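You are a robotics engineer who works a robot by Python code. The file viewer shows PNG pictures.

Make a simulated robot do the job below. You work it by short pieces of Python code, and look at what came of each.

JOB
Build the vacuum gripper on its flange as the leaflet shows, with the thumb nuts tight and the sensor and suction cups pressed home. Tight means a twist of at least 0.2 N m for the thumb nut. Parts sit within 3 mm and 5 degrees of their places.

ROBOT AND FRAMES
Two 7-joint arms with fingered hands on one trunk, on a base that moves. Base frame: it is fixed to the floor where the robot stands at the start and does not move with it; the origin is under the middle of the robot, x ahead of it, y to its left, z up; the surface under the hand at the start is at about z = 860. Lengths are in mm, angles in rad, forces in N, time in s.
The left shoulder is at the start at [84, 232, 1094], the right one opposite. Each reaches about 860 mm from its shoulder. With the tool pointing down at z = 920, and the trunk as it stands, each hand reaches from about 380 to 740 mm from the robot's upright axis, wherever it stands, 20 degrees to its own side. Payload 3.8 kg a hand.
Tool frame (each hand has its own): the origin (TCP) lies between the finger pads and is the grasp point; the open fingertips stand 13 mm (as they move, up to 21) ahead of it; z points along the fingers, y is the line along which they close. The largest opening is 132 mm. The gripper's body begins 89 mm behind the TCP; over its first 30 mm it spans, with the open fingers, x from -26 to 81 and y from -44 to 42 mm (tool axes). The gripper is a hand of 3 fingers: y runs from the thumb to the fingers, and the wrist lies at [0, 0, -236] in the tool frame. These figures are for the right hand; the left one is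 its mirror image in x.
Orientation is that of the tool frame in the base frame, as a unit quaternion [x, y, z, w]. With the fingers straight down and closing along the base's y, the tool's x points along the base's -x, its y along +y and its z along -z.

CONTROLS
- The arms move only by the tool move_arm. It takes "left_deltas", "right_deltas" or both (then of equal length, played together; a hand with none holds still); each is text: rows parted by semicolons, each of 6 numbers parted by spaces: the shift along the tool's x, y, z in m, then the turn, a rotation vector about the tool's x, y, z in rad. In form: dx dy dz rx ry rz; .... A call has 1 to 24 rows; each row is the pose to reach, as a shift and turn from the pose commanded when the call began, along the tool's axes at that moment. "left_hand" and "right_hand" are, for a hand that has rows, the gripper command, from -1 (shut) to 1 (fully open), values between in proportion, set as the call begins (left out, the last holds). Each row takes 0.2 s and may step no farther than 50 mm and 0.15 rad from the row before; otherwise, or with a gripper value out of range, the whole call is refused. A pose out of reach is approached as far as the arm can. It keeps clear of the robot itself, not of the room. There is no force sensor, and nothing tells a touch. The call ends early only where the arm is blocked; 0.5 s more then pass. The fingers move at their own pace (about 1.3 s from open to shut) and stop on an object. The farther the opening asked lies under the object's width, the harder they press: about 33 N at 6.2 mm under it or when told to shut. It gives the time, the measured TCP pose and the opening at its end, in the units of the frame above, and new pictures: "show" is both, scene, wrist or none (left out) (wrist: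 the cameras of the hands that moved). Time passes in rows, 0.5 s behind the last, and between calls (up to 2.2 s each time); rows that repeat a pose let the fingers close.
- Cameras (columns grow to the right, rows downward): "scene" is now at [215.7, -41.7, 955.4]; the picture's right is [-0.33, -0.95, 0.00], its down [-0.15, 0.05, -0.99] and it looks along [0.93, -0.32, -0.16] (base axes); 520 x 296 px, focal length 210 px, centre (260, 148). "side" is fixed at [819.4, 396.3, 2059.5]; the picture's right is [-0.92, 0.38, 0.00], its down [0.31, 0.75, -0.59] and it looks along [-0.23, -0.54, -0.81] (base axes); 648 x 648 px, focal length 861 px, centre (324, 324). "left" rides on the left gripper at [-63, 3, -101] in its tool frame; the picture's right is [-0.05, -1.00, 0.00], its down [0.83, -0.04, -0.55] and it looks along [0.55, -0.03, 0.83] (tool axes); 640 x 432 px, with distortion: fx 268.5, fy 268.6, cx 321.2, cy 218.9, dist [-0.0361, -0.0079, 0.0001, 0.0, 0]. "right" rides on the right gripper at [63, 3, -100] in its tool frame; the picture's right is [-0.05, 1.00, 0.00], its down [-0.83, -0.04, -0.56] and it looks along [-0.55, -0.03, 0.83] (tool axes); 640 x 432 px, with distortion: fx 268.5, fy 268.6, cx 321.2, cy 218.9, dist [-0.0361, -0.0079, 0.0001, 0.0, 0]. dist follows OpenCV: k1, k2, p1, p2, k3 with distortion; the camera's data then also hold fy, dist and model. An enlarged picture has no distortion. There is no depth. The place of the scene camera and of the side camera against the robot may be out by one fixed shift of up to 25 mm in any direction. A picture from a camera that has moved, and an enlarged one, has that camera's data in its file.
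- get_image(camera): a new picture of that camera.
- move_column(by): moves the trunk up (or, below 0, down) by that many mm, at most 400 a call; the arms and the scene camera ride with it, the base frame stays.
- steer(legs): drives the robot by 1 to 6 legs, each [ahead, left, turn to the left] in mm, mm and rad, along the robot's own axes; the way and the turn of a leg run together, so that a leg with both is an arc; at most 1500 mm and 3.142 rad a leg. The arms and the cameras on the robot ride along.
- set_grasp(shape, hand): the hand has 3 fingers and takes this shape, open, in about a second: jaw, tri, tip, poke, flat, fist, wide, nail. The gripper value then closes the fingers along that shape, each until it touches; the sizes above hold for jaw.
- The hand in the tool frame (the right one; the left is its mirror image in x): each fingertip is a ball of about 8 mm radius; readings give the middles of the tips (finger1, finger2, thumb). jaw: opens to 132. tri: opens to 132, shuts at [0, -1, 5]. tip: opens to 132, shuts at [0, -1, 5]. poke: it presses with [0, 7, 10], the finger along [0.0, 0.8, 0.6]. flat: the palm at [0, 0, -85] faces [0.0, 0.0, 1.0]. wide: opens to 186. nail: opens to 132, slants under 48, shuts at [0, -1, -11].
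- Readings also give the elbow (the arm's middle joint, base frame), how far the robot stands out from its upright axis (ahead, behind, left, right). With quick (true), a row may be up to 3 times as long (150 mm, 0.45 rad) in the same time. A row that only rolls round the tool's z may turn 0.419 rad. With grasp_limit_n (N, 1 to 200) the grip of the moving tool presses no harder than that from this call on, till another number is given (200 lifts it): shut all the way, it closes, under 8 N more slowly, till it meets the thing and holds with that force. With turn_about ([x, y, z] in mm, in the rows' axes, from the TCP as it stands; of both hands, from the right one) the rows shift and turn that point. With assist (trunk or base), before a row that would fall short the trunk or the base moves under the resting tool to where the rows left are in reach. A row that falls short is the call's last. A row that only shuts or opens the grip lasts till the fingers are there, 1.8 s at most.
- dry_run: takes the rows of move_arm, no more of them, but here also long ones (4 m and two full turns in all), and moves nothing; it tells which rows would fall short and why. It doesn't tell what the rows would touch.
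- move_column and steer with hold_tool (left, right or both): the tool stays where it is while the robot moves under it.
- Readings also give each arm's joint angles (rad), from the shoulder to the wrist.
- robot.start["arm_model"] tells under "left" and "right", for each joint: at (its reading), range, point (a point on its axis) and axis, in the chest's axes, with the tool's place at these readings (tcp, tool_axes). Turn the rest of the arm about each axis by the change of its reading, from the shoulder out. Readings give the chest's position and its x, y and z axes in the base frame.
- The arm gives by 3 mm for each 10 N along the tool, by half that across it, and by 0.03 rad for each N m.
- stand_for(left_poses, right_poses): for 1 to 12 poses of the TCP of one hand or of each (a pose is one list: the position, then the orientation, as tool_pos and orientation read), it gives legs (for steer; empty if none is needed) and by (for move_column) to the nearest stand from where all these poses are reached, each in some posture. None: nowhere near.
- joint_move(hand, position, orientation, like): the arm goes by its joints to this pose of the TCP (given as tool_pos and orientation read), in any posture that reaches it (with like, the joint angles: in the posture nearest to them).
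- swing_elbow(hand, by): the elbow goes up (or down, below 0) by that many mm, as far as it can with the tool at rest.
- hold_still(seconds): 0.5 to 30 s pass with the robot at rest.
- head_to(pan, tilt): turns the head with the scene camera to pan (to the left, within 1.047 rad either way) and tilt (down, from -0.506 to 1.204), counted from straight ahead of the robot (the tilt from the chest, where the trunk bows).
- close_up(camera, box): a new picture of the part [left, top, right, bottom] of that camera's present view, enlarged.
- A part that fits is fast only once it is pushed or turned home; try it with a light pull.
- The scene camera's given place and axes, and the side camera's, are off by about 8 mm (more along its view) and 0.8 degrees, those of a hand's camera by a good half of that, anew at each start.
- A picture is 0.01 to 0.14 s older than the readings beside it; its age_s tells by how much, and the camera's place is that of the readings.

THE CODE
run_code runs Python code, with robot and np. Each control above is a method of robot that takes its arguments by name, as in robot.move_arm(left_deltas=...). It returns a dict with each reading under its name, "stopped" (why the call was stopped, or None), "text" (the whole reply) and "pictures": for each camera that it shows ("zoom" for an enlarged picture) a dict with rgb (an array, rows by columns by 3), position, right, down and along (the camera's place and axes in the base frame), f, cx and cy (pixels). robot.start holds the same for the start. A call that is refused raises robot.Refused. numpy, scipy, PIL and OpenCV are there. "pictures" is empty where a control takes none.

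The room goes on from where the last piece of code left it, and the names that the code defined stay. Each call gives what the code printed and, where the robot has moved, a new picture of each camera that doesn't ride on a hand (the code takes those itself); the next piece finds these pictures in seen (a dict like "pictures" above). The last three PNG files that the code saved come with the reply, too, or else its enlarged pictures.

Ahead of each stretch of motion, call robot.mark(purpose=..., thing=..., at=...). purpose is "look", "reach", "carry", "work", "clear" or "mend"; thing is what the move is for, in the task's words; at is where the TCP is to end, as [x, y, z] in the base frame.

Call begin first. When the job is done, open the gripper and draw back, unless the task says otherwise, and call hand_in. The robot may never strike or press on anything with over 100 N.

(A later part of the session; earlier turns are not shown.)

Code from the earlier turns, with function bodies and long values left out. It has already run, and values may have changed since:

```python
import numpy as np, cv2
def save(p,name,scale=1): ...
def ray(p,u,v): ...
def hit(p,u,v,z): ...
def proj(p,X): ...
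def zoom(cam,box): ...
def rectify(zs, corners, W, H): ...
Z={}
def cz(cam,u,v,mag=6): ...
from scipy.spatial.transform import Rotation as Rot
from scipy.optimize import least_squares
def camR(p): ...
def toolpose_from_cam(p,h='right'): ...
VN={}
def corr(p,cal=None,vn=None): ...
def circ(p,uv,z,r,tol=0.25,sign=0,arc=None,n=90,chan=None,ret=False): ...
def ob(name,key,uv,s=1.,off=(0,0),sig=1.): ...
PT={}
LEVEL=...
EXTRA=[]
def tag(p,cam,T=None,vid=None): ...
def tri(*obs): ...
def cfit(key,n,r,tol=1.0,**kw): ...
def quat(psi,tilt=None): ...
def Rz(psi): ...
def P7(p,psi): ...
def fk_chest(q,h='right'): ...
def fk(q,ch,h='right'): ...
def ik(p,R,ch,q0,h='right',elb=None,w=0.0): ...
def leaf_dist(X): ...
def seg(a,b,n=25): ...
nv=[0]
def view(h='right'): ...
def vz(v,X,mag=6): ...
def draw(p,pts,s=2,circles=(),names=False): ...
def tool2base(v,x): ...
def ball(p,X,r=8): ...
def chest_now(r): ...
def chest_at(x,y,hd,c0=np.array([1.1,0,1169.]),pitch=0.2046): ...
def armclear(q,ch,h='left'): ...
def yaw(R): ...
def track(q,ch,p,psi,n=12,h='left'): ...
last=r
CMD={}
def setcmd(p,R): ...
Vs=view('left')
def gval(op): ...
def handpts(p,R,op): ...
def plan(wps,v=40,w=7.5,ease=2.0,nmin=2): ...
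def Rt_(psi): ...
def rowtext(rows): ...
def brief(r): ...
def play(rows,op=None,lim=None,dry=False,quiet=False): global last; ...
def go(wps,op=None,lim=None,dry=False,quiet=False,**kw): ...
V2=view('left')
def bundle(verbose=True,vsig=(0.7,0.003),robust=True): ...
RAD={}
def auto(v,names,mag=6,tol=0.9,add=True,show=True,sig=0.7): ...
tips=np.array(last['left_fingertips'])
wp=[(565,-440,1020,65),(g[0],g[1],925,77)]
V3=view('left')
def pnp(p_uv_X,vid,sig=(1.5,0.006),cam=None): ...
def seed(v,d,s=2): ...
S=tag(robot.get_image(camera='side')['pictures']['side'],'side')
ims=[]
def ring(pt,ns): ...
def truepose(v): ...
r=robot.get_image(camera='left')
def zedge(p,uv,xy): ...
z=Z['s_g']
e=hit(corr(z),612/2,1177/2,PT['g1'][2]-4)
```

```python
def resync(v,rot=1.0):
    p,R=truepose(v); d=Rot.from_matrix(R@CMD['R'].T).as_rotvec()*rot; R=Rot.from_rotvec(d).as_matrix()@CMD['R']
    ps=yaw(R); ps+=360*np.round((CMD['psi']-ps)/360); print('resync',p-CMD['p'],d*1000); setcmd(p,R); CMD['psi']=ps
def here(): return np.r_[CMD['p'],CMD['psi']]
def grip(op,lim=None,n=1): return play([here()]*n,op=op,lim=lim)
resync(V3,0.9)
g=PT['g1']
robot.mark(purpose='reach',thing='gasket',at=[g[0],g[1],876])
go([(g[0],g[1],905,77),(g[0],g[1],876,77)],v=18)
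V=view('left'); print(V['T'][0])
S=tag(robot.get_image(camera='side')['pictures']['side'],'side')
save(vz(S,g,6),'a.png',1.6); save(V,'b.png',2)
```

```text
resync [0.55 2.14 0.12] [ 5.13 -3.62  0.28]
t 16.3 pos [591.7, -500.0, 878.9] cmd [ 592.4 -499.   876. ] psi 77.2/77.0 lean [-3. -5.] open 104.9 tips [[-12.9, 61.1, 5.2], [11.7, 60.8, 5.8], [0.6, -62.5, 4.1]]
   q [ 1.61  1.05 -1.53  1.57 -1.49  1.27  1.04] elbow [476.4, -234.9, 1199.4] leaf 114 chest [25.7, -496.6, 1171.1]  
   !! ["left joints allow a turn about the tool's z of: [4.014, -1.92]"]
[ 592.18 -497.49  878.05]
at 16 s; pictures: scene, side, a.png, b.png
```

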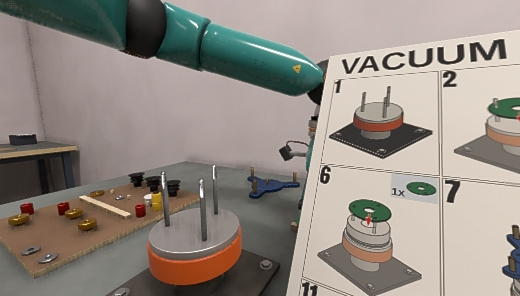

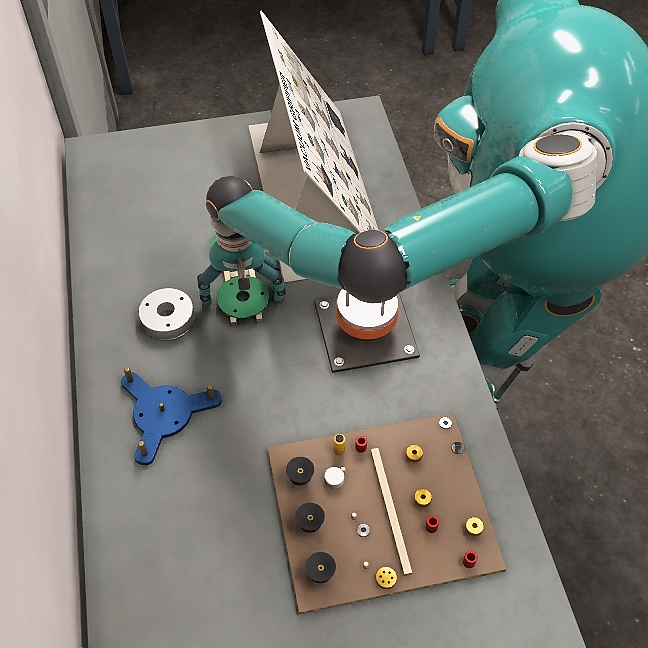

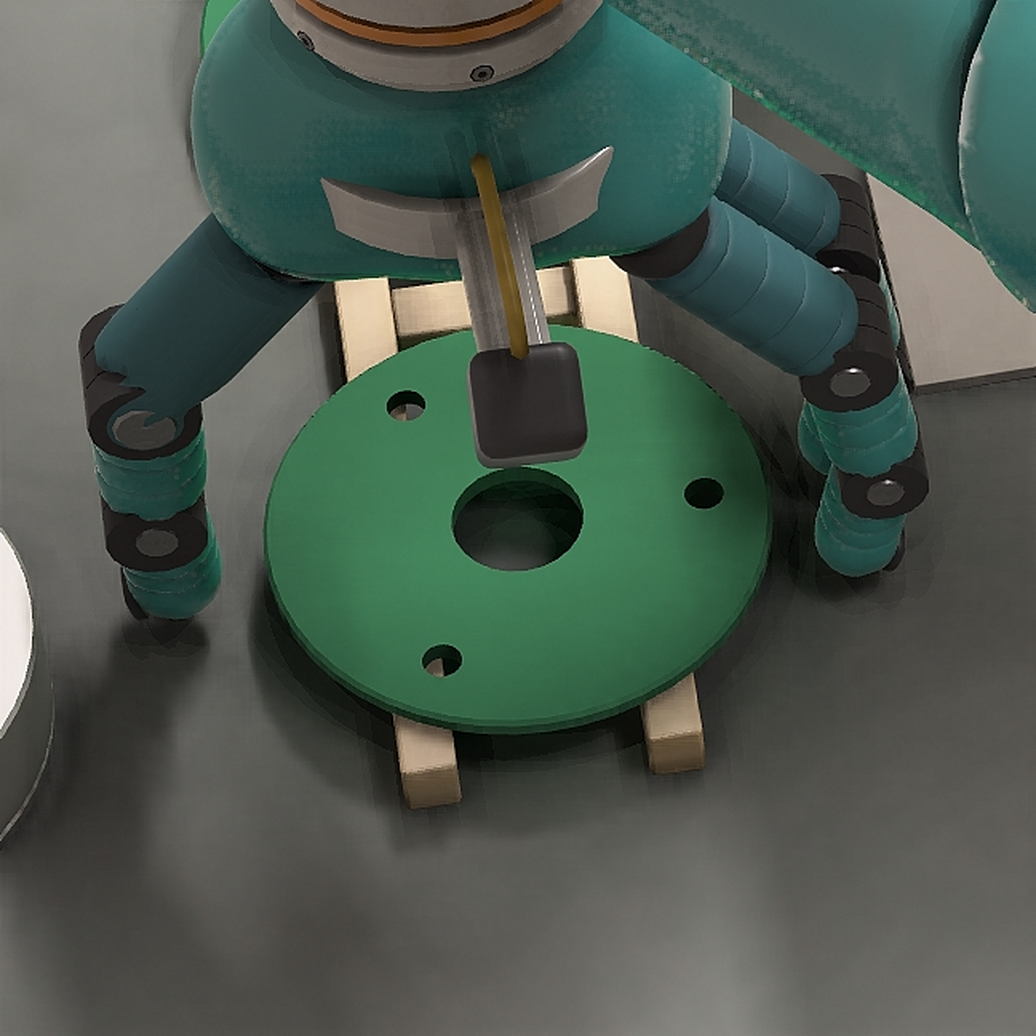

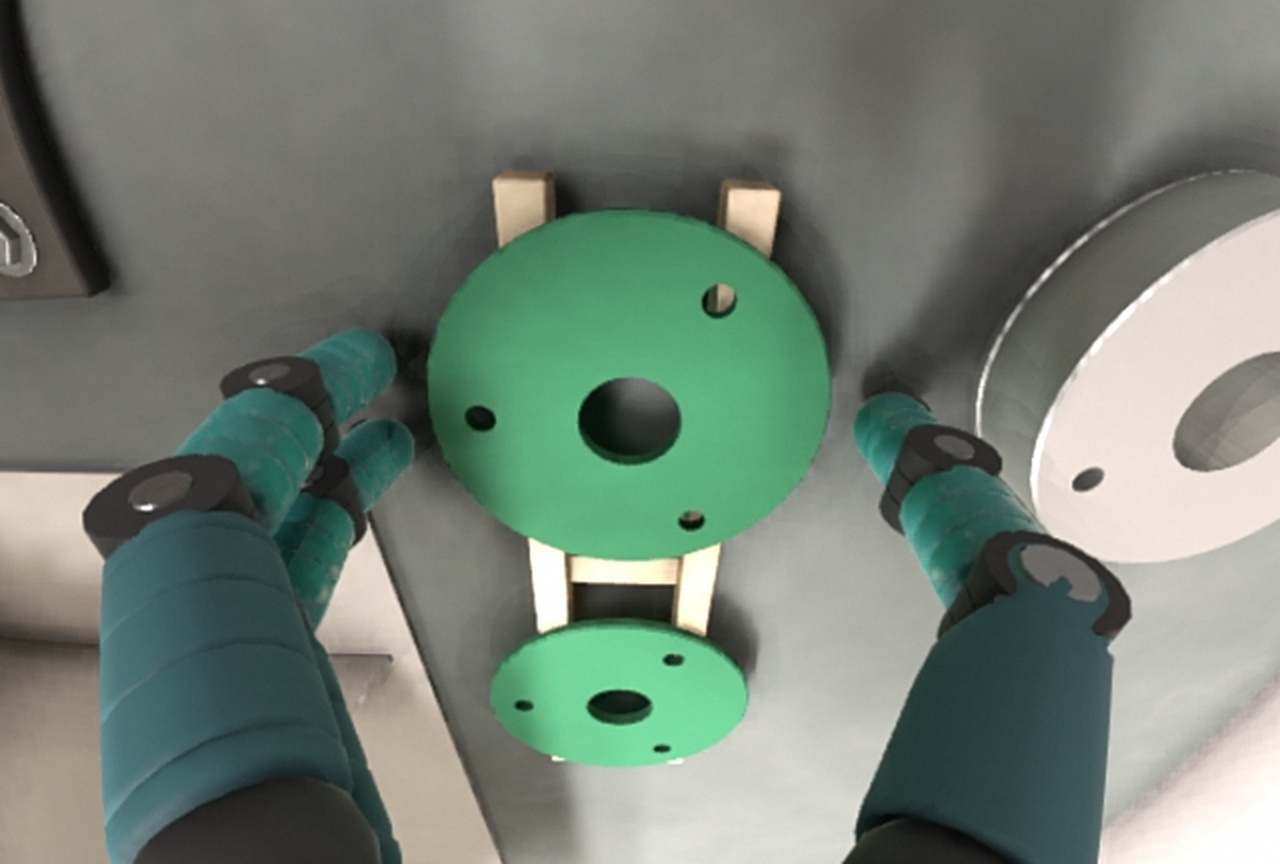

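```python
V4=V
auto(V4,['g1a','g1b','g1c','g2','g2a','g2b','g2c','ma','g1'],tol=1.6,show=False,mag=5)
bundle()
print(truepose(V4)[0],truepose(V4)[1][:2,2]*1000,yaw(truepose(V4)[1]),V4['T'][1][:2,2]*1000,PT['g1'])
ims=[]
for t in tips[[0,2]]:
    X=tool2base(V4,t); z=vz(V4,X,4); ims.append(draw(z,list(ball(z,X)[::2]),1.4))
save(np.hstack(ims),'a.png')
```

```text
g1a d [-1.26  0.68] r 3.59 res 0.00  | g1b d [-0.85  0.47] r 3.59 res 0.00  | g1c d [-0.8   0.88] r 3.59 res 0.01  | g2 d [-1. -0.] r 11.96 res 0.03  | g2a d [-1.33 -0.21] r 3.56 res 0.03  | g2b d [-0.92 -0.1 ] r 3.55 res 0.03  | g2c d [-0.92  0.08] r 3.57 res 0.02  | ma d [-0.17  0.59] r 3.58 res 0.00  | g1 d [-0.97  0.72] r 12.00 res 0.03  | 
left [-2.64 -2.14 -2.4 ] [ 0.59 -0.17  0.25] sd [1.14 1.22 2.35] [0.11 0.11 0.22]
right [-0.8  -0.81  1.68] [ 0.18 -0.32 -0.1 ] sd [2.17 2.25 2.41] [0.26 0.26 0.28]
scene0 [-18.17   8.89 -12.29] [ 0.4  -0.3  -0.09] sd [1.49 2.15 2.44] [0.08 0.07 0.22]
scene1 [-22.89  -9.1   -8.91] [ 0.34  0.22 -0.12] sd [1.48 2.   2.44] [0.1  0.11 0.22]
side [-9.08  0.83  1.33] [ 0.35 -0.18  0.07] sd [3.46 1.99 2.85] [0.08 0.08 0.21]
v0 [-0.02 -0.15 -1.66] [-3.17 -8.55  3.03]
v1 [ 1.45 -1.28 -1.34] [-4.86 -7.16  2.36]
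v3 [ 0.05 -0.14  0.67] [-0.36 -0.86 -0.78]
v4 [-0.44  0.82 -0.01] [ 0.55 -0.86  0.08]
v6 [ 0.46 -0.64 -0.53] [-0.79 -0.69 -0.53]
rms 0.30633503119644134 []
[ 592.64 -498.13  877.52] [-1.67 -4.82] 77.0316961540169 [-2.36 -4.04] [ 591.62 -499.14  877.54]
at 16 s; pictures: a.png
```

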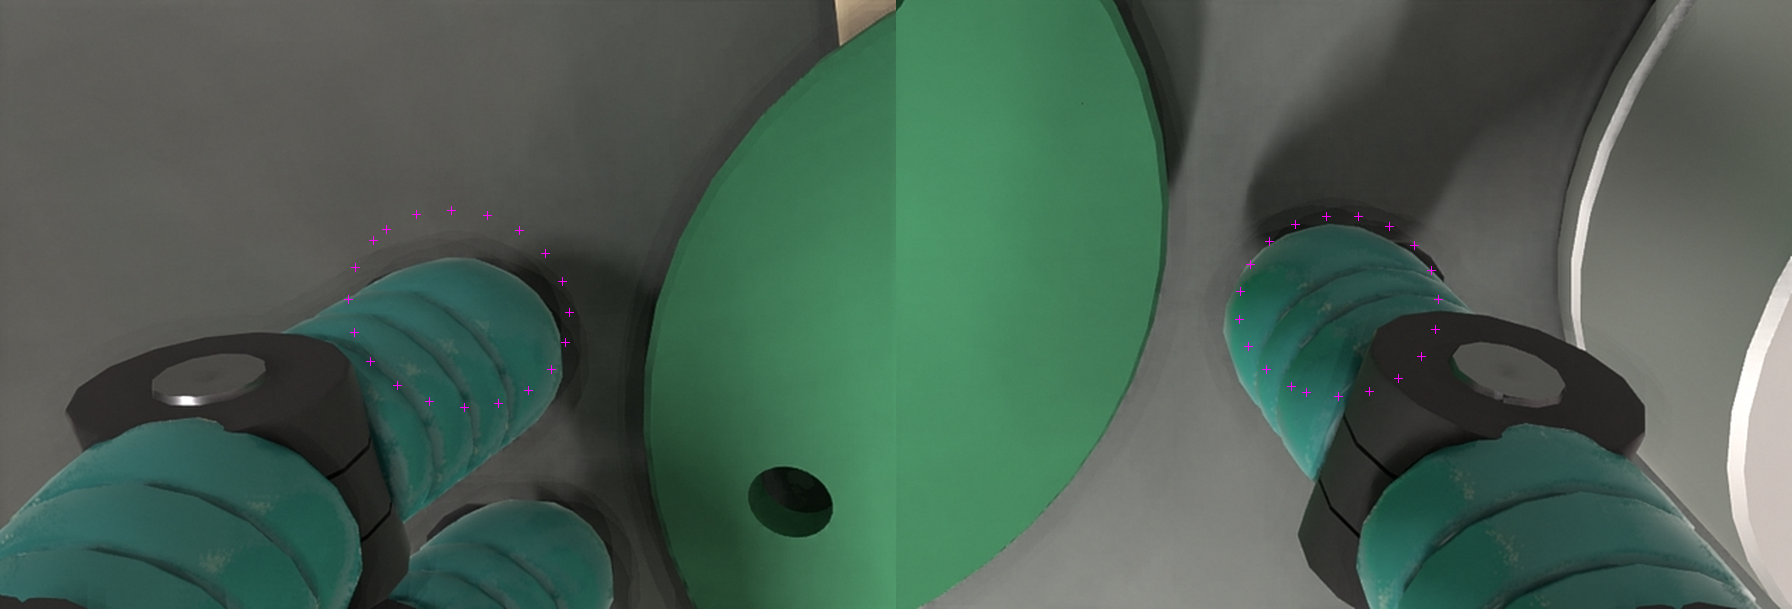

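```python
def brief(r):
    R=Rot.from_quat(r['left_orientation']).as_matrix(); q=np.array(r['left_joint angles'])
    extra=[l for l in r['text'].split('\n') if l.split(':')[0] not in ('clock','left_tool_pos','left_orientation','left_opening','left_shape','left_fingertips','left_joint angles','left_elbow','right_tool_pos','right_orientation','right_opening','right_shape','right_fingertips','right_joint angles','right_elbow','trunk travel left (down, up)','robot x, y, heading','stands out','chest position','chest axes','head pan, tilt',"left joints allow a turn about the tool's z of")]
    print('t',r['clock'],'pos',r['left_tool_pos'],'cmd',CMD['p'].round(1),'psi %.1f/%.1f'%(yaw(R),CMD['psi']),'lean',(R[:2,2]*1000).round(0),'open',r['left_opening'],'tips',r['left_fingertips'])
    print('   q',q,'elbow',r['left_elbow'],'leaf %.0f'%armclear(q,chest_now(r)),'STOP '+str(r['stopped']) if r['stopped'] else '',extra or '')
    return extra
grip(0,lim=12)
robot.mark(purpose='carry',thing='gasket',at=[419,-362,955])
go([(g[0],g[1]+2,900,77)],v=12)
V5=view('left'); save(V5,'b.png',2)
S=tag(robot.get_image(camera='side')['pictures']['side'],'side')
save(vz(S,g+[0,0,20],6),'a.png',1.6)
```

```text
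t 18.0 pos [591.6, -500.3, 879.1] cmd [ 592.4 -499.   876. ] psi 77.2/77.0 lean [-3. -5.] open 82.4 tips [[-12.3, 49.2, 4.9], [12.1, 47.4, 4.9], [0.5, -53.9, 4.2]]
   q [ 1.61  1.05 -1.53  1.57 -1.49  1.27  1.04] elbow [476.4, -234.9, 1199.4] leaf 114  
t 19.3 pos [592.8, -497.4, 901.9] cmd [ 592.4 -497.   900. ] psi 77.1/77.0 lean [-4. -8.] open 81.9 tips [[-11.7, 48.1, 5.0], [12.1, 47.4, 4.9], [0.5, -53.9, 4.2]]
   q [ 1.64  1.07 -1.51  1.59 -1.46  1.31  1.04] elbow [478.3, -230.2, 1209.4] leaf 116
at 19 s; pictures: scene, side, b.png, a.png
```

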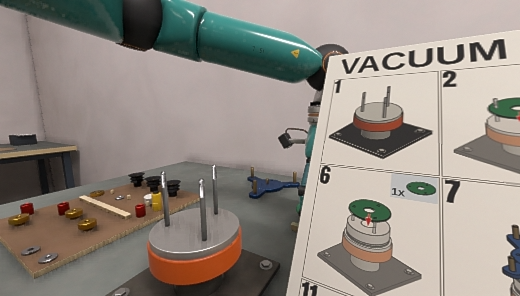

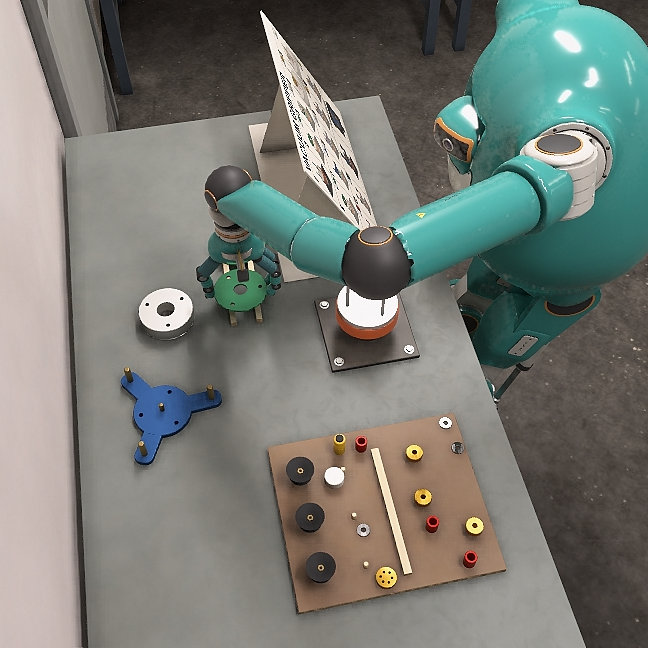

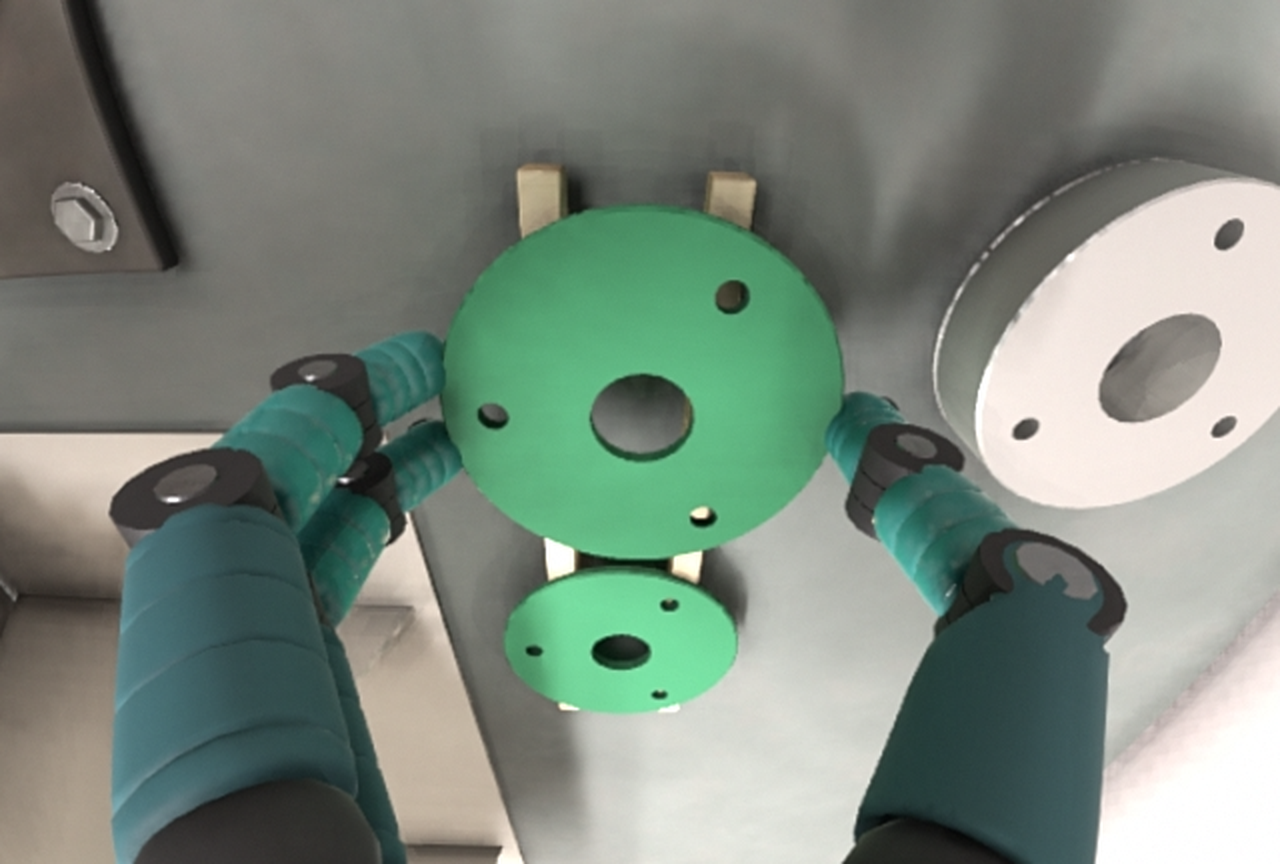

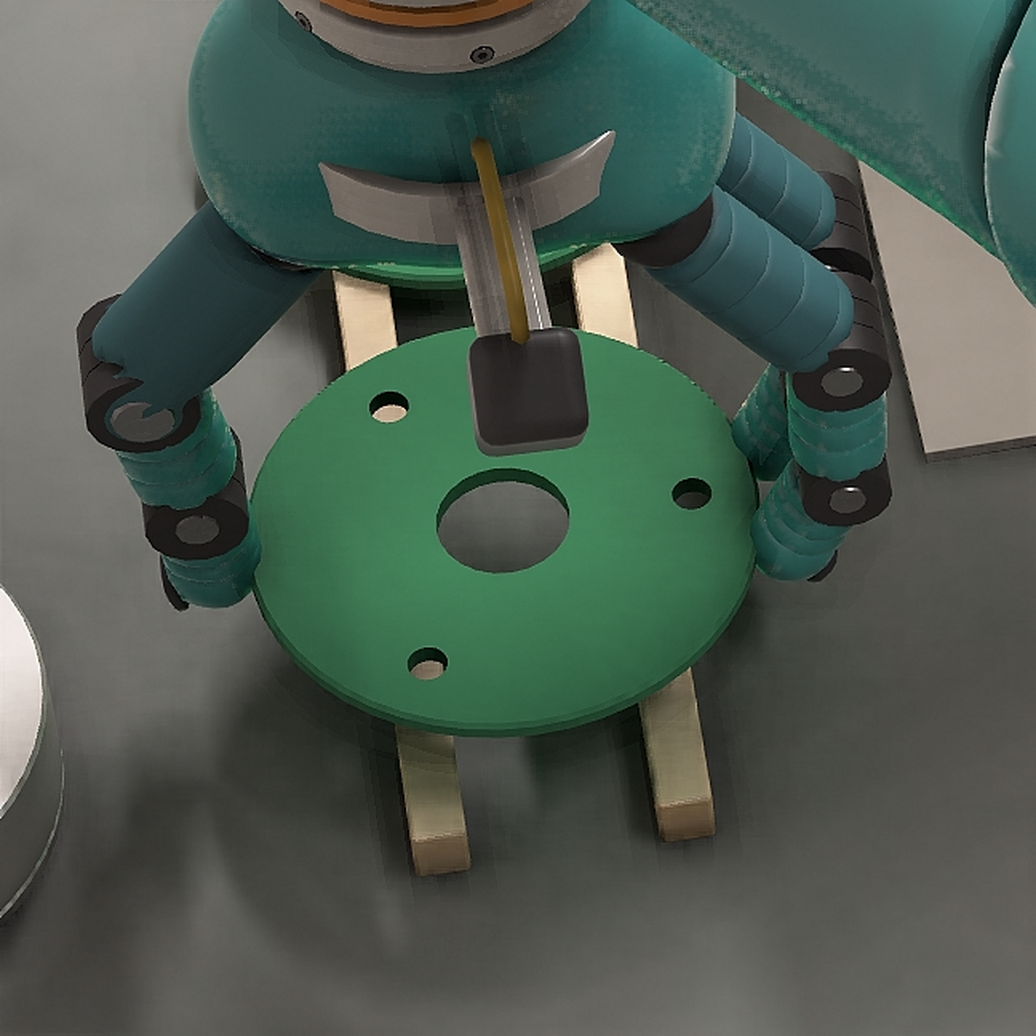

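```python
def slim(z): return {k:x for k,x in z.items() if k!='rgb'}
def meas(v,X,r,tol=1.2,mag=5,tiles=None,name='',strict=True,**kw):
    u,w=proj(corr(v),X); Hh,W=v['rgb'].shape[:2]
    if not(4<u<W-4 and 4<w<Hh-4): return None
    z=vz(v,X,mag); uv,C,rr,res=circ(z,proj(corr(z),X),X[2],r,min(tol,r*0.5),**kw)
    ok=abs(rr-r)<0.15+0.04*r and res<0.08
    if tiles is not None:
        im=draw(z,[C],1,[(C,rr)]); hw=int(max(30,1.35*np.linalg.norm(proj(corr(z),C+[rr,0,0])-uv),1.35*np.linalg.norm(proj(corr(z),C+[0,rr,0])-uv)))
        t=cv2.resize(cv2.getRectSubPix(im,(2*hw,2*hw),(float(uv[0]),float(uv[1]))),(240,240),interpolation=cv2.INTER_CUBIC); cv2.putText(t,'%s %.2f%s'%(name,rr,'' if ok else ' BAD'),(3,15),0,0.55,(255,0,0),2); tiles.append(t)
    return dict(p=slim(z),uv=uv,C=C,r=rr,res=res,ok=ok) if ok or not strict else None
def showtiles(tiles,fn='a.png'):
    tiles=list(tiles)
    if not tiles: return
    while len(tiles)%6: tiles.append(np.zeros((240,240,3),np.uint8))
    save(np.vstack([np.hstack(tiles[i:i+6]) for i in range(0,len(tiles),6)]),fn)
def holes(r0,zc=0): return [(np.array([34*np.cos(a),34*np.sin(a),0]),3.53) for a in np.radians([0,120,240])]+[(np.array([0,0,zc]),r0)]
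MG=holes(11.87)
def fitplate(views,model,C,R,tiles=None,tol=1.6,rounds=2,ts=0.05,skip=()):
    C=np.array(C,float); R0_=R.copy()
    for it in range(rounds):
        ms=[]
        for vi_,v in enumerate(views):
            for k,(x,r) in enumerate(model):
                if (vi_,k) in skip: continue
                m=meas(v,C+R@x,r,tol if it==0 else 0.6,mag=5 if v['cam']=='left' else 6,tiles=tiles if it==rounds-1 else None,name='%s%d'%(v['cam'][:2],k))
                if m: ms.append((m,x))
        def f(e):
            Rr=Rot.from_rotvec(e[3:]).as_matrix()@R
            return np.concatenate([(proj(corr(m['p']),C+e[:3]+Rr@x)-m['uv'])/0.6 for m,x in ms]+[e[:3]/5,Rr[:2,2]/ts,[e[5]/0.2]])
        s=least_squares(f,np.zeros(6),x_scale=[1,1,1,.01,.01,.01]); C=C+s.x[:3]; R=Rot.from_rotvec(s.x[3:]).as_matrix()@R
    print('plate',C,'angle %.2f'%np.degrees(np.arctan2(R[1,0],R[0,0])),'tilt',R[:2,2]*1000,'n',len(ms),'rms px %.2f'%(0.6*np.sqrt(np.mean(s.fun[:-6]**2))))
    return C,R
def Ra(a): return Rot.from_euler('z',a,degrees=True).as_matrix()
def locate(v,names,tiles=None,tol=1.5,sig=(1.0,0.003),mag=5,keep=False):
    """true pose of a hand view from fixed features"""
    for it in range(2):
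        ms=[(n,meas(v,PT[n],RAD[n],tol if it==0 else 0.6,mag,tiles if it else None,n)) for n in names]; ms=[(n,m) for n,m in ms if m]
        s=pnp([(m['p'],m['uv'],PT[n],0.7) for n,m in ms],v['vid'],sig)
    if keep:
        for n,m in ms: ob(n,m['p'],m['uv'],sig=0.7)
    p,R=truepose(v); print('located',[n for n,m in ms],'corr',VN[v['vid']][:3],VN[v['vid']][3:]*1000,'rms %.2f'%(0.7*np.sqrt(np.mean(s.fun[:-6]**2)) if ms else 0),'pos',p,'psi %.2f'%yaw(R),'lean',R[:2,2]*1000)
tl=[]
locate(V5,['g2','g2a','g2b','g2c','ma','mb','mc','m'],tl,keep=True)
p,R=truepose(V5)
C0=hit(corr(V5),642/2,417/2,p[2]+0.3); print(C0)
C,Rg=fitplate([V5,S],MG,C0,Ra(47.2),tl); showtiles(tl)
GH=(R.T@(C-p),R.T@Rg); print(GH[0],GH[1][:,2])
C,Rg=fitplate([V5],MG,C,Rg)
```

```text
located ['g2', 'g2a', 'g2b', 'g2c', 'ma', 'mb', 'mc', 'm'] corr [-0.31  0.05  0.95] [-0.41  0.08 -0.06] rms 0.13 pos [ 593.   -496.71  900.6 ] psi 77.01 lean [-0.59 -6.28]
[ 595.04 -496.26  900.9 ]
plate [ 594.88 -497.59  900.26] angle 47.75 tilt [-0.49  1.1 ] n 8 rms px 0.21
[ 0.43 -2.03  0.35] [ 0.01 -0.   -1.  ]
plate [ 594.88 -497.58  900.3 ] angle 47.76 tilt [-0.99  0.63] n 4 rms px 0.08
at 19 s; pictures: a.png
```

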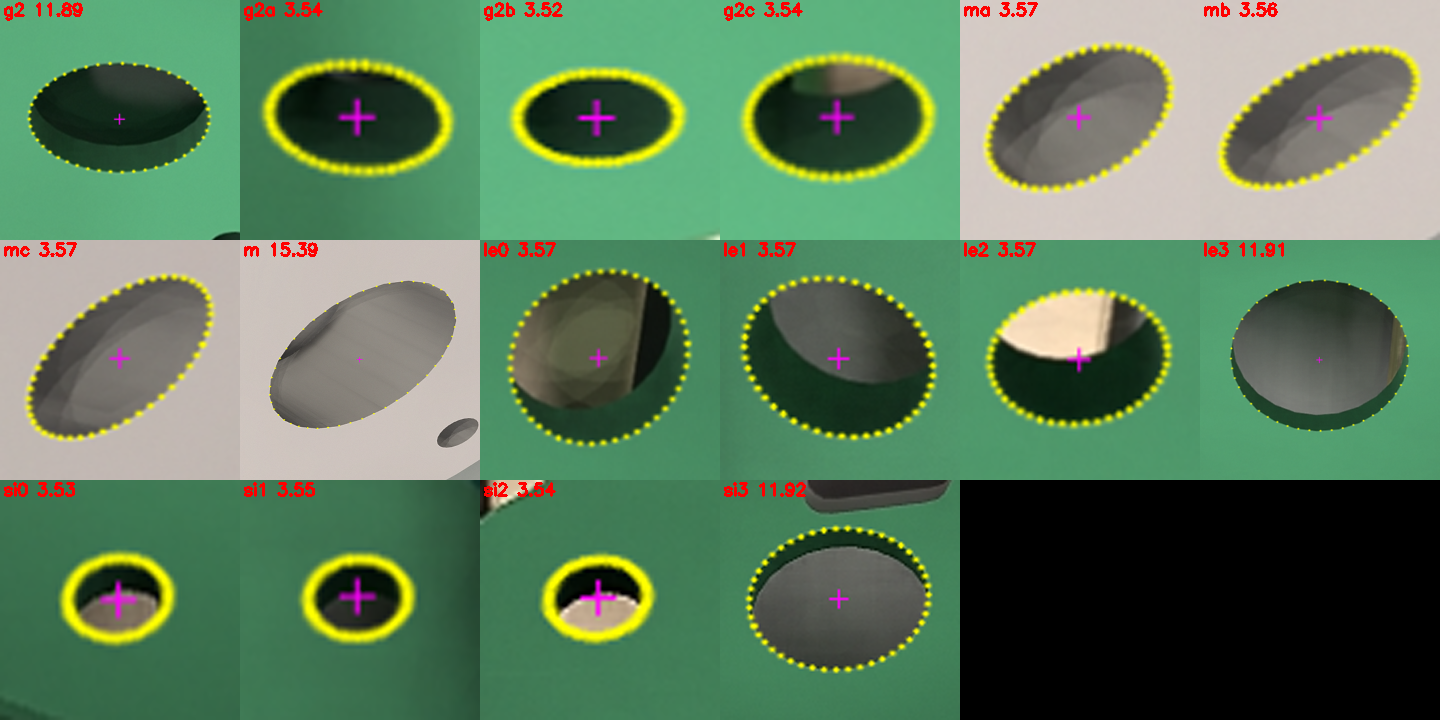

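```python
# washers under the plate's bolts, as further fixed features
for i in '1234': PT['e'+i]=PT['b'+i]-[0,0,3.6]; RAD['e'+i]=8.8
tl=[]
for key,ns in (('s_fl','123'),('r_fl','134'),('v1_fl','134'),('v2_fl','13'),('c1_fl','1')):
    z=Z[key]
    for i in ns:
        X=PT['e'+i]; uv,C,rr,res=circ(z,proj(corr(z),X),X[2],8.8,1.0); print(key,i,C-X,'%.2f %.2f'%(rr,res),end=' | ')
        if res<0.15: ob('e'+i,slim(z),uv,sig=0.8)
LEVEL.append(['e1','e2','e3','e4'])
PT['F']=(PT['Ab']+PT['Bb']+PT['Cb'])/3; RAD['F']=49.4
bundle(); print([ (n,PT[n]) for n in ('e1','b1','At','Bt','Ct','Ab')])
def studs():
    P=np.array([PT[n] for n in('Bt','Ct','At')]); c=P.mean(0); a=np.degrees(np.arctan2(P[:,1]-c[1],P[:,0]-c[0]))-[0,120,-120]; return c,a.mean()
FC,FA=studs(); PT['F']=(PT['Ab']+PT['Bb']+PT['Cb'])/3; print(FC,FA)
def toolfor(GH,C,ang,near):
    """tool row that puts the held plate's top centre at C with its holes at ang (mod 120)"""
    a0=np.degrees(np.arctan2(*(Rz(0)@GH[1])[[1,0],0])); ps=ang-a0; ps+=120*np.round((near-ps)/120)
    return np.r_[np.array(C)-Rz(ps)@GH[0],ps]
t=toolfor(GH,FC+[0,0,16],FA,20); print(t)
CMD['p']=CMD['p']+[0.3,0.3,0.6]
CMD['R']=Rot.from_rotvec([-0.003,0.001,0]).as_matrix()@CMD['R']
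wp=[(578,-462,985,68),(500,-385,1045,42),(t[0]+6,t[1]-1,1036,t[3]+2),t]
print(plan(wp).round()); go(wp,dry=True)
```

```text
s_fl 1 [-0.46 -0.59  0.  ] 8.41 0.09 | s_fl 2 [-0.36 -0.32  0.  ] 8.51 0.09 | s_fl 3 [-0.23 -0.44  0.  ] 8.28 0.06 | r_fl 1 [0.3  0.04 0.  ] 8.51 0.12 | r_fl 3 [0.22 0.28 0.  ] 8.37 0.09 | r_fl 4 [ 0.18 -0.05  0.  ] 8.37 0.08 | v1_fl 1 [ 0.2  -0.06  0.  ] 8.54 0.11 | v1_fl 3 [0.25 0.31 0.  ] 8.32 0.08 | v1_fl 4 [0.2  0.01 0.  ] 8.39 0.06 | v2_fl 1 [-0.36 -0.5   0.  ] 8.36 0.05 | v2_fl 3 [-0.27 -0.13  0.  ] 8.38 0.10 | c1_fl 1 [ 0.59 -0.35  0.  ] 8.59 0.16 | left [-2.77 -2.1  -2.46] [ 0.58 -0.16  0.25] sd [1.09 1.18 2.35] [0.1  0.1  0.22]
right [-0.86 -0.77  1.73] [ 0.18 -0.31 -0.1 ] sd [2.17 2.24 2.41] [0.26 0.26 0.27]
scene0 [-18.15   8.98 -12.3 ] [ 0.41 -0.29 -0.09] sd [1.45 2.14 2.43] [0.08 0.07 0.21]
scene1 [-22.84  -9.05  -9.02] [ 0.34  0.23 -0.11] sd [1.45 1.98 2.43] [0.1  0.11 0.22]
side [-9.06  0.88  1.25] [ 0.35 -0.17  0.07] sd [3.38 1.92 2.82] [0.07 0.08 0.21]
v0 [ 0.   -0.15 -1.7 ] [-3.   -8.46  3.04]
v1 [ 1.52 -1.21 -1.38] [-5.05 -7.    2.46]
v3 [ 0.06 -0.15  0.5 ] [-0.18 -0.9  -0.74]
v4 [-0.34  0.8  -0.26] [ 0.67 -0.89  0.11]
v6 [ 0.55 -0.65 -0.79] [-0.65 -0.71 -0.49]
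v7 [-0.21  0.04  0.68] [-0.45 -0.01 -0.1 ]
rms 0.29657635619657585 []
[('e1', array([ 466.59, -432.38,  870.24])), ('b1', array([ 466.78, -432.29,  873.04])), ('At', array([ 396.58, -388.04, 1004.6 ])), ('Bt', array([ 452.2 , -368.68, 1004.6 ])), ('Ct', array([ 407.62, -330.2 , 1004.59])), ('Ab', array([ 396.59, -388.05,  939.55]))]
[ 418.8  -362.31 1004.6 ] -10.809475386202154
[ 418.56 -360.25 1020.95   18.45]
[[ 593. -494.  909.   77.]
 [ 590. -486.  936.   75.]
 [ 583. -472.  969.   71.]
 [ 572. -452.  997.   65.]
 [ 553. -429. 1019.   59.]
 [ 531. -408. 1035.   52.]
 [ 509. -390. 1044.   45.]
 [ 486. -379. 1045.   38.]
 [ 462. -371. 1043.   31.]
 [ 437. -364. 1040.   24.]
 [ 421. -361. 1030.   19.]
 [ 419. -360. 1021.   18.]]
12 rows; hand to leaflet 68
every row is in reach
left fingertips at the last pose, as now bent (base frame): [[414.0, -312.0, 1017.0], [391.0, -320.0, 1017.0], [434.0, -413.0, 1018.0]]
at 19 s; pictures: scene, side
```

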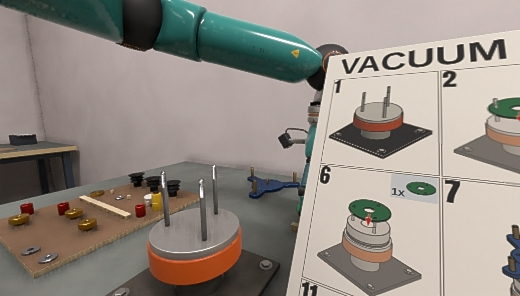

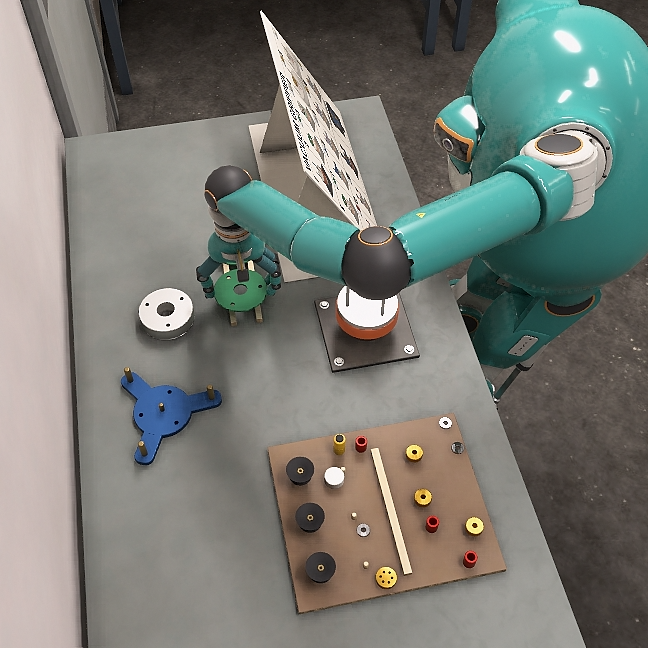

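```python
for i in '1234': RAD['e'+i]=8.4
go(wp,v=36)
def sview():
    p=robot.get_image(camera='scene')['pictures']['scene']; nv[0]+=1
    return tag(p,'scene1',(np.array(p['position'],float),np.eye(3)),'v%d'%nv[0])
def side(): return tag(robot.get_image(camera='side')['pictures']['side'],'side')
V=view('left'); SC=sview(); S=side()
save(draw(V,list(PT)),'a.png'); save(draw(vz(SC,FC+[0,0,-10],2.6),['At','Bt','Ct','Ab','Bb','Cb'],2.6),'b.png'); save(draw(vz(S,FC,6),['At','Bt','Ct'],1.6),'c.png')
```

```text
t 22.2 pos [415.4, -362.8, 1022.3] cmd [ 418.6 -360.2 1020.9] psi 18.5/18.4 lean [-5.  3.] open 81.8 tips [[-11.7, 48.1, 5.0], [12.1, 47.4, 4.9], [0.5, -53.9, 4.2]]
   q [ 1.74  1.72 -1.3   2.43 -1.24  1.48  0.25] elbow [369.3, -70.1, 1279.5] leaf 196
at 22 s; pictures: scene, side, a.png, b.png, c.png
```

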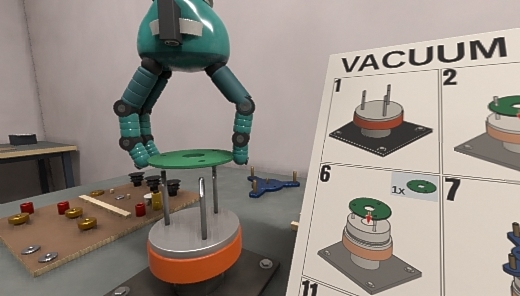

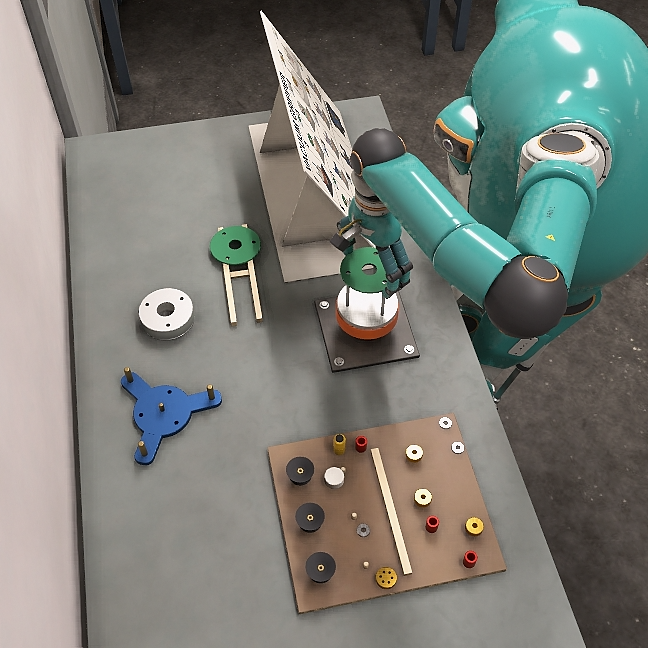

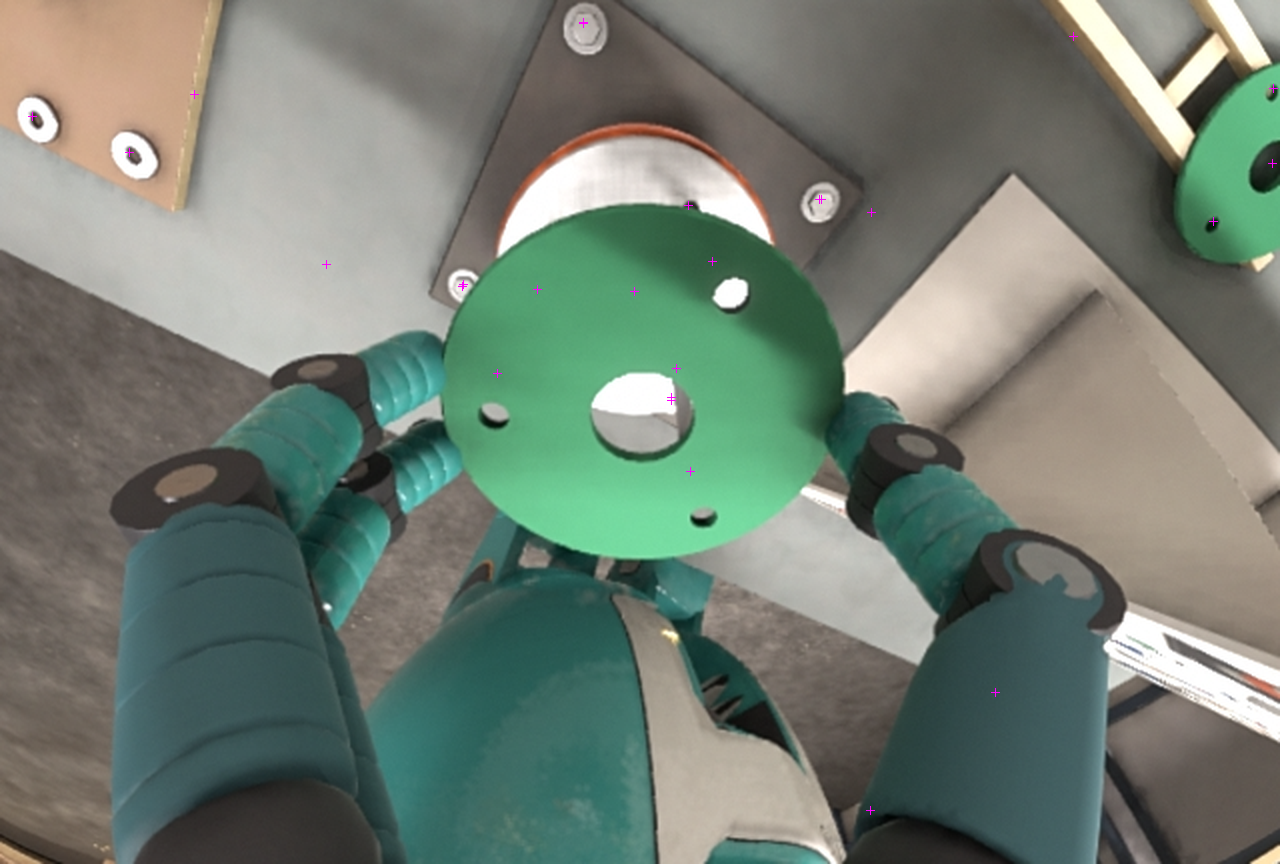

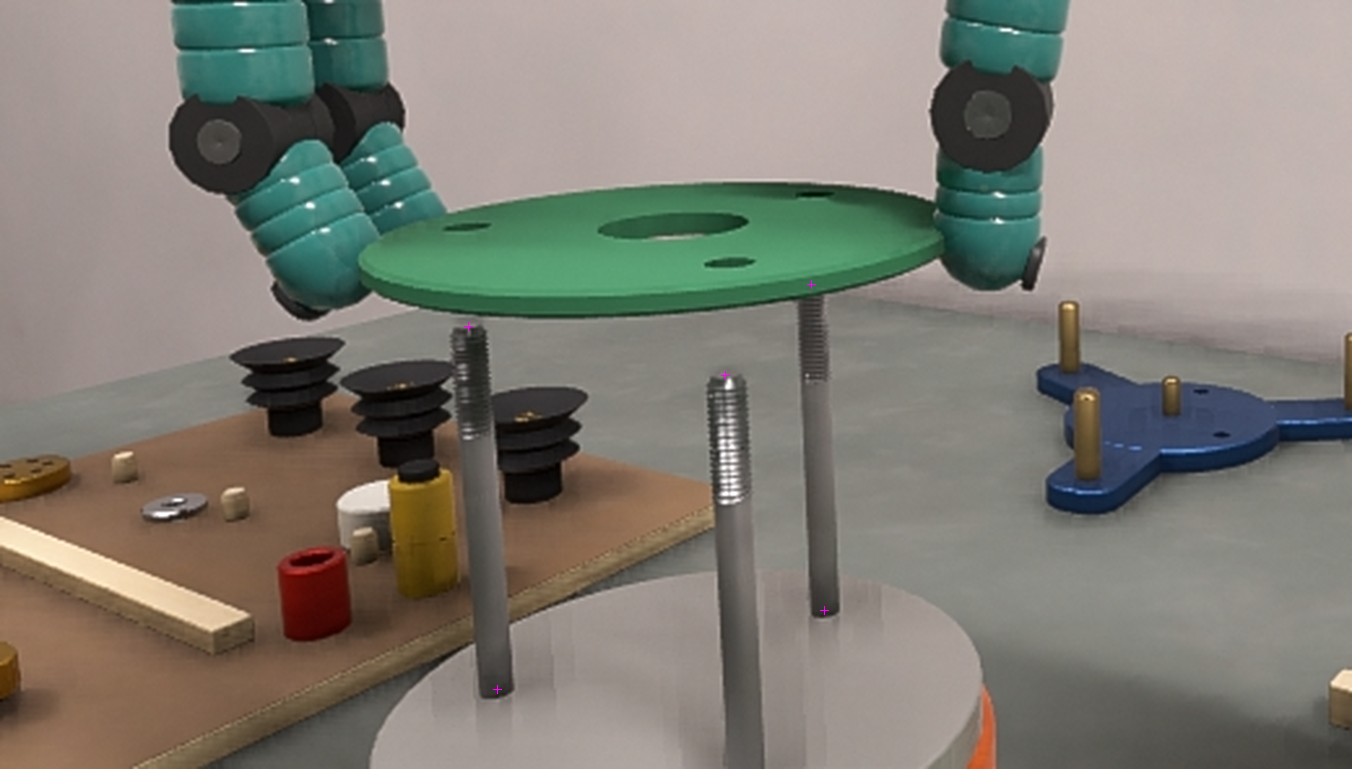

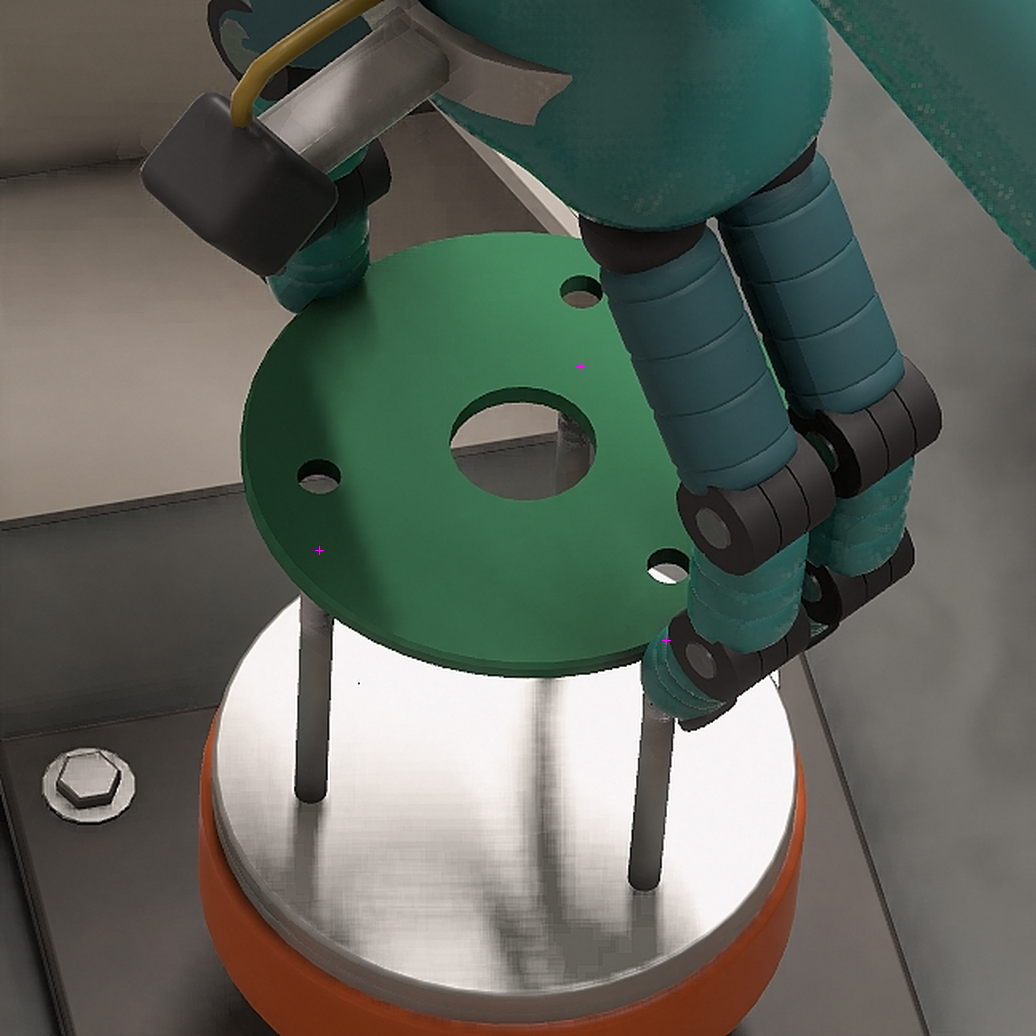

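```python
def fixed(v,names,tiles=None,tol=1.3):
    out=[]
    for n in names:
        m=meas(v,PT[n],RAD[n],tol,5 if v['cam']=='left' and RAD[n]<20 else (2 if RAD[n]>20 else 6),tiles,n,strict=False)
        if m and abs(m['r']-RAD[n])<0.2+0.03*RAD[n] and m['res']<0.15: out.append((m,PT[n],0.7 if n[0]!='e' else 1.2,n))
    return out
def joint(views,fx,model,C,R,tiles=None,tol=1.5,ts=0.05,skip=(),rounds=2,extra=()):
    C=np.array(C,float); vids=[v['vid'] for v in views if 'vid' in v]
    for it in range(rounds):
        tt=tiles if it==rounds-1 else None; t_=tol if it==0 else 0.6; fo=list(extra); ms=[]
        for vi_,v in enumerate(views):
            fo+=fixed(v,fx[vi_],tt,t_)
            for k,(x,r) in enumerate(model):
                if (vi_,k) in skip: continue
                m=meas(v,C+R@x,r,t_,mag=(5 if r<17 else 3) if v['cam']=='left' else 6,tiles=tt,name='%s%d'%(v['cam'][:2],k))
                if m: ms.append((m,x))
        def f(e):
            vn={v:e[6+6*i:12+6*i] for i,v in enumerate(vids)}; Rr=Rot.from_rotvec(e[3:6]).as_matrix()@R
            r=[(proj(corr(m['p'],None,vn),C+e[:3]+Rr@x)-m['uv'])/0.6 for m,x in ms]+[(proj(corr(m['p'],None,vn),X)-m['uv'])/s for m,X,s,n in fo]
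            return np.concatenate(r+[e[:3]/5,Rr[:2,2]/ts,[e[5]/0.2]]+[vn[v]/([1.0]*3+[0.003]*3) for v in vids])
        s=least_squares(f,np.concatenate([np.zeros(6)]+[VN.get(v,np.zeros(6)) for v in vids]),x_scale=[1,1,1,.01,.01,.01]*(1+len(vids)))
        C=C+s.x[:3]; R=Rot.from_rotvec(s.x[3:6]).as_matrix()@R
        for i,v in enumerate(vids): VN[v]=s.x[6+6*i:12+6*i]
    sd=np.sqrt(np.diag(np.linalg.inv(s.jac.T@s.jac))); n=2*(len(ms)+len(fo))
    print('plate',C,'sd',sd[:3],'angle %.2f'%np.degrees(np.arctan2(R[1,0],R[0,0])),'tilt',R[:2,2]*1000,'n',len(ms),[x[3] for x in fo],'rms %.2f max %.1f'%(np.sqrt(np.mean(s.fun[:n]**2)),np.abs(s.fun[:n]).max()))
    for v in views:
        if v['cam']=='left': p,Rr=truepose(v); print('  tool',p,'psi %.2f'%yaw(Rr),'lean',Rr[:2,2]*1000,'corr',VN[v['vid']][:3],VN[v['vid']][3:]*1000,'cmd',here())
    return C,R,fo
seed(V,dict(w2=(38,119),w1=(135,155),b2=(586,28),b1=(821,202),g2a=(1212,225)))
p,R=truepose(V); tl=[]
C,Rg,fo=joint([V,S],[['w1','w2','e1','e2','g2a'],['e1']],MG,p+R@GH[0],R@GH[1],tl); showtiles(tl)
print('off',C-FC,np.degrees(np.arctan2(Rg[1,0],Rg[0,0]))-FA)
```

```text
seed [0.69 0.38 1.16] [ 2.77 -2.15  0.82] 1.0876106494702853
plate [ 418.48 -364.04 1021.58] sd [0.11 0.15 0.18] angle -10.67 tilt [-2.15  0.13] n 8 ['w1', 'w2', 'e1', 'e2', 'g2a', 'e1'] rms 0.22 max 0.7
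  tool [ 417.99 -362.03 1021.72] psi 18.45 lean [-3.77 -0.58] corr [0.97 1.31 0.12] [-0.17 -1.69  0.71] cmd [ 418.56 -360.25 1020.95   18.45]
off [-0.31 -1.74 16.98] 0.13531823864540193
at 22 s; pictures: a.png
```

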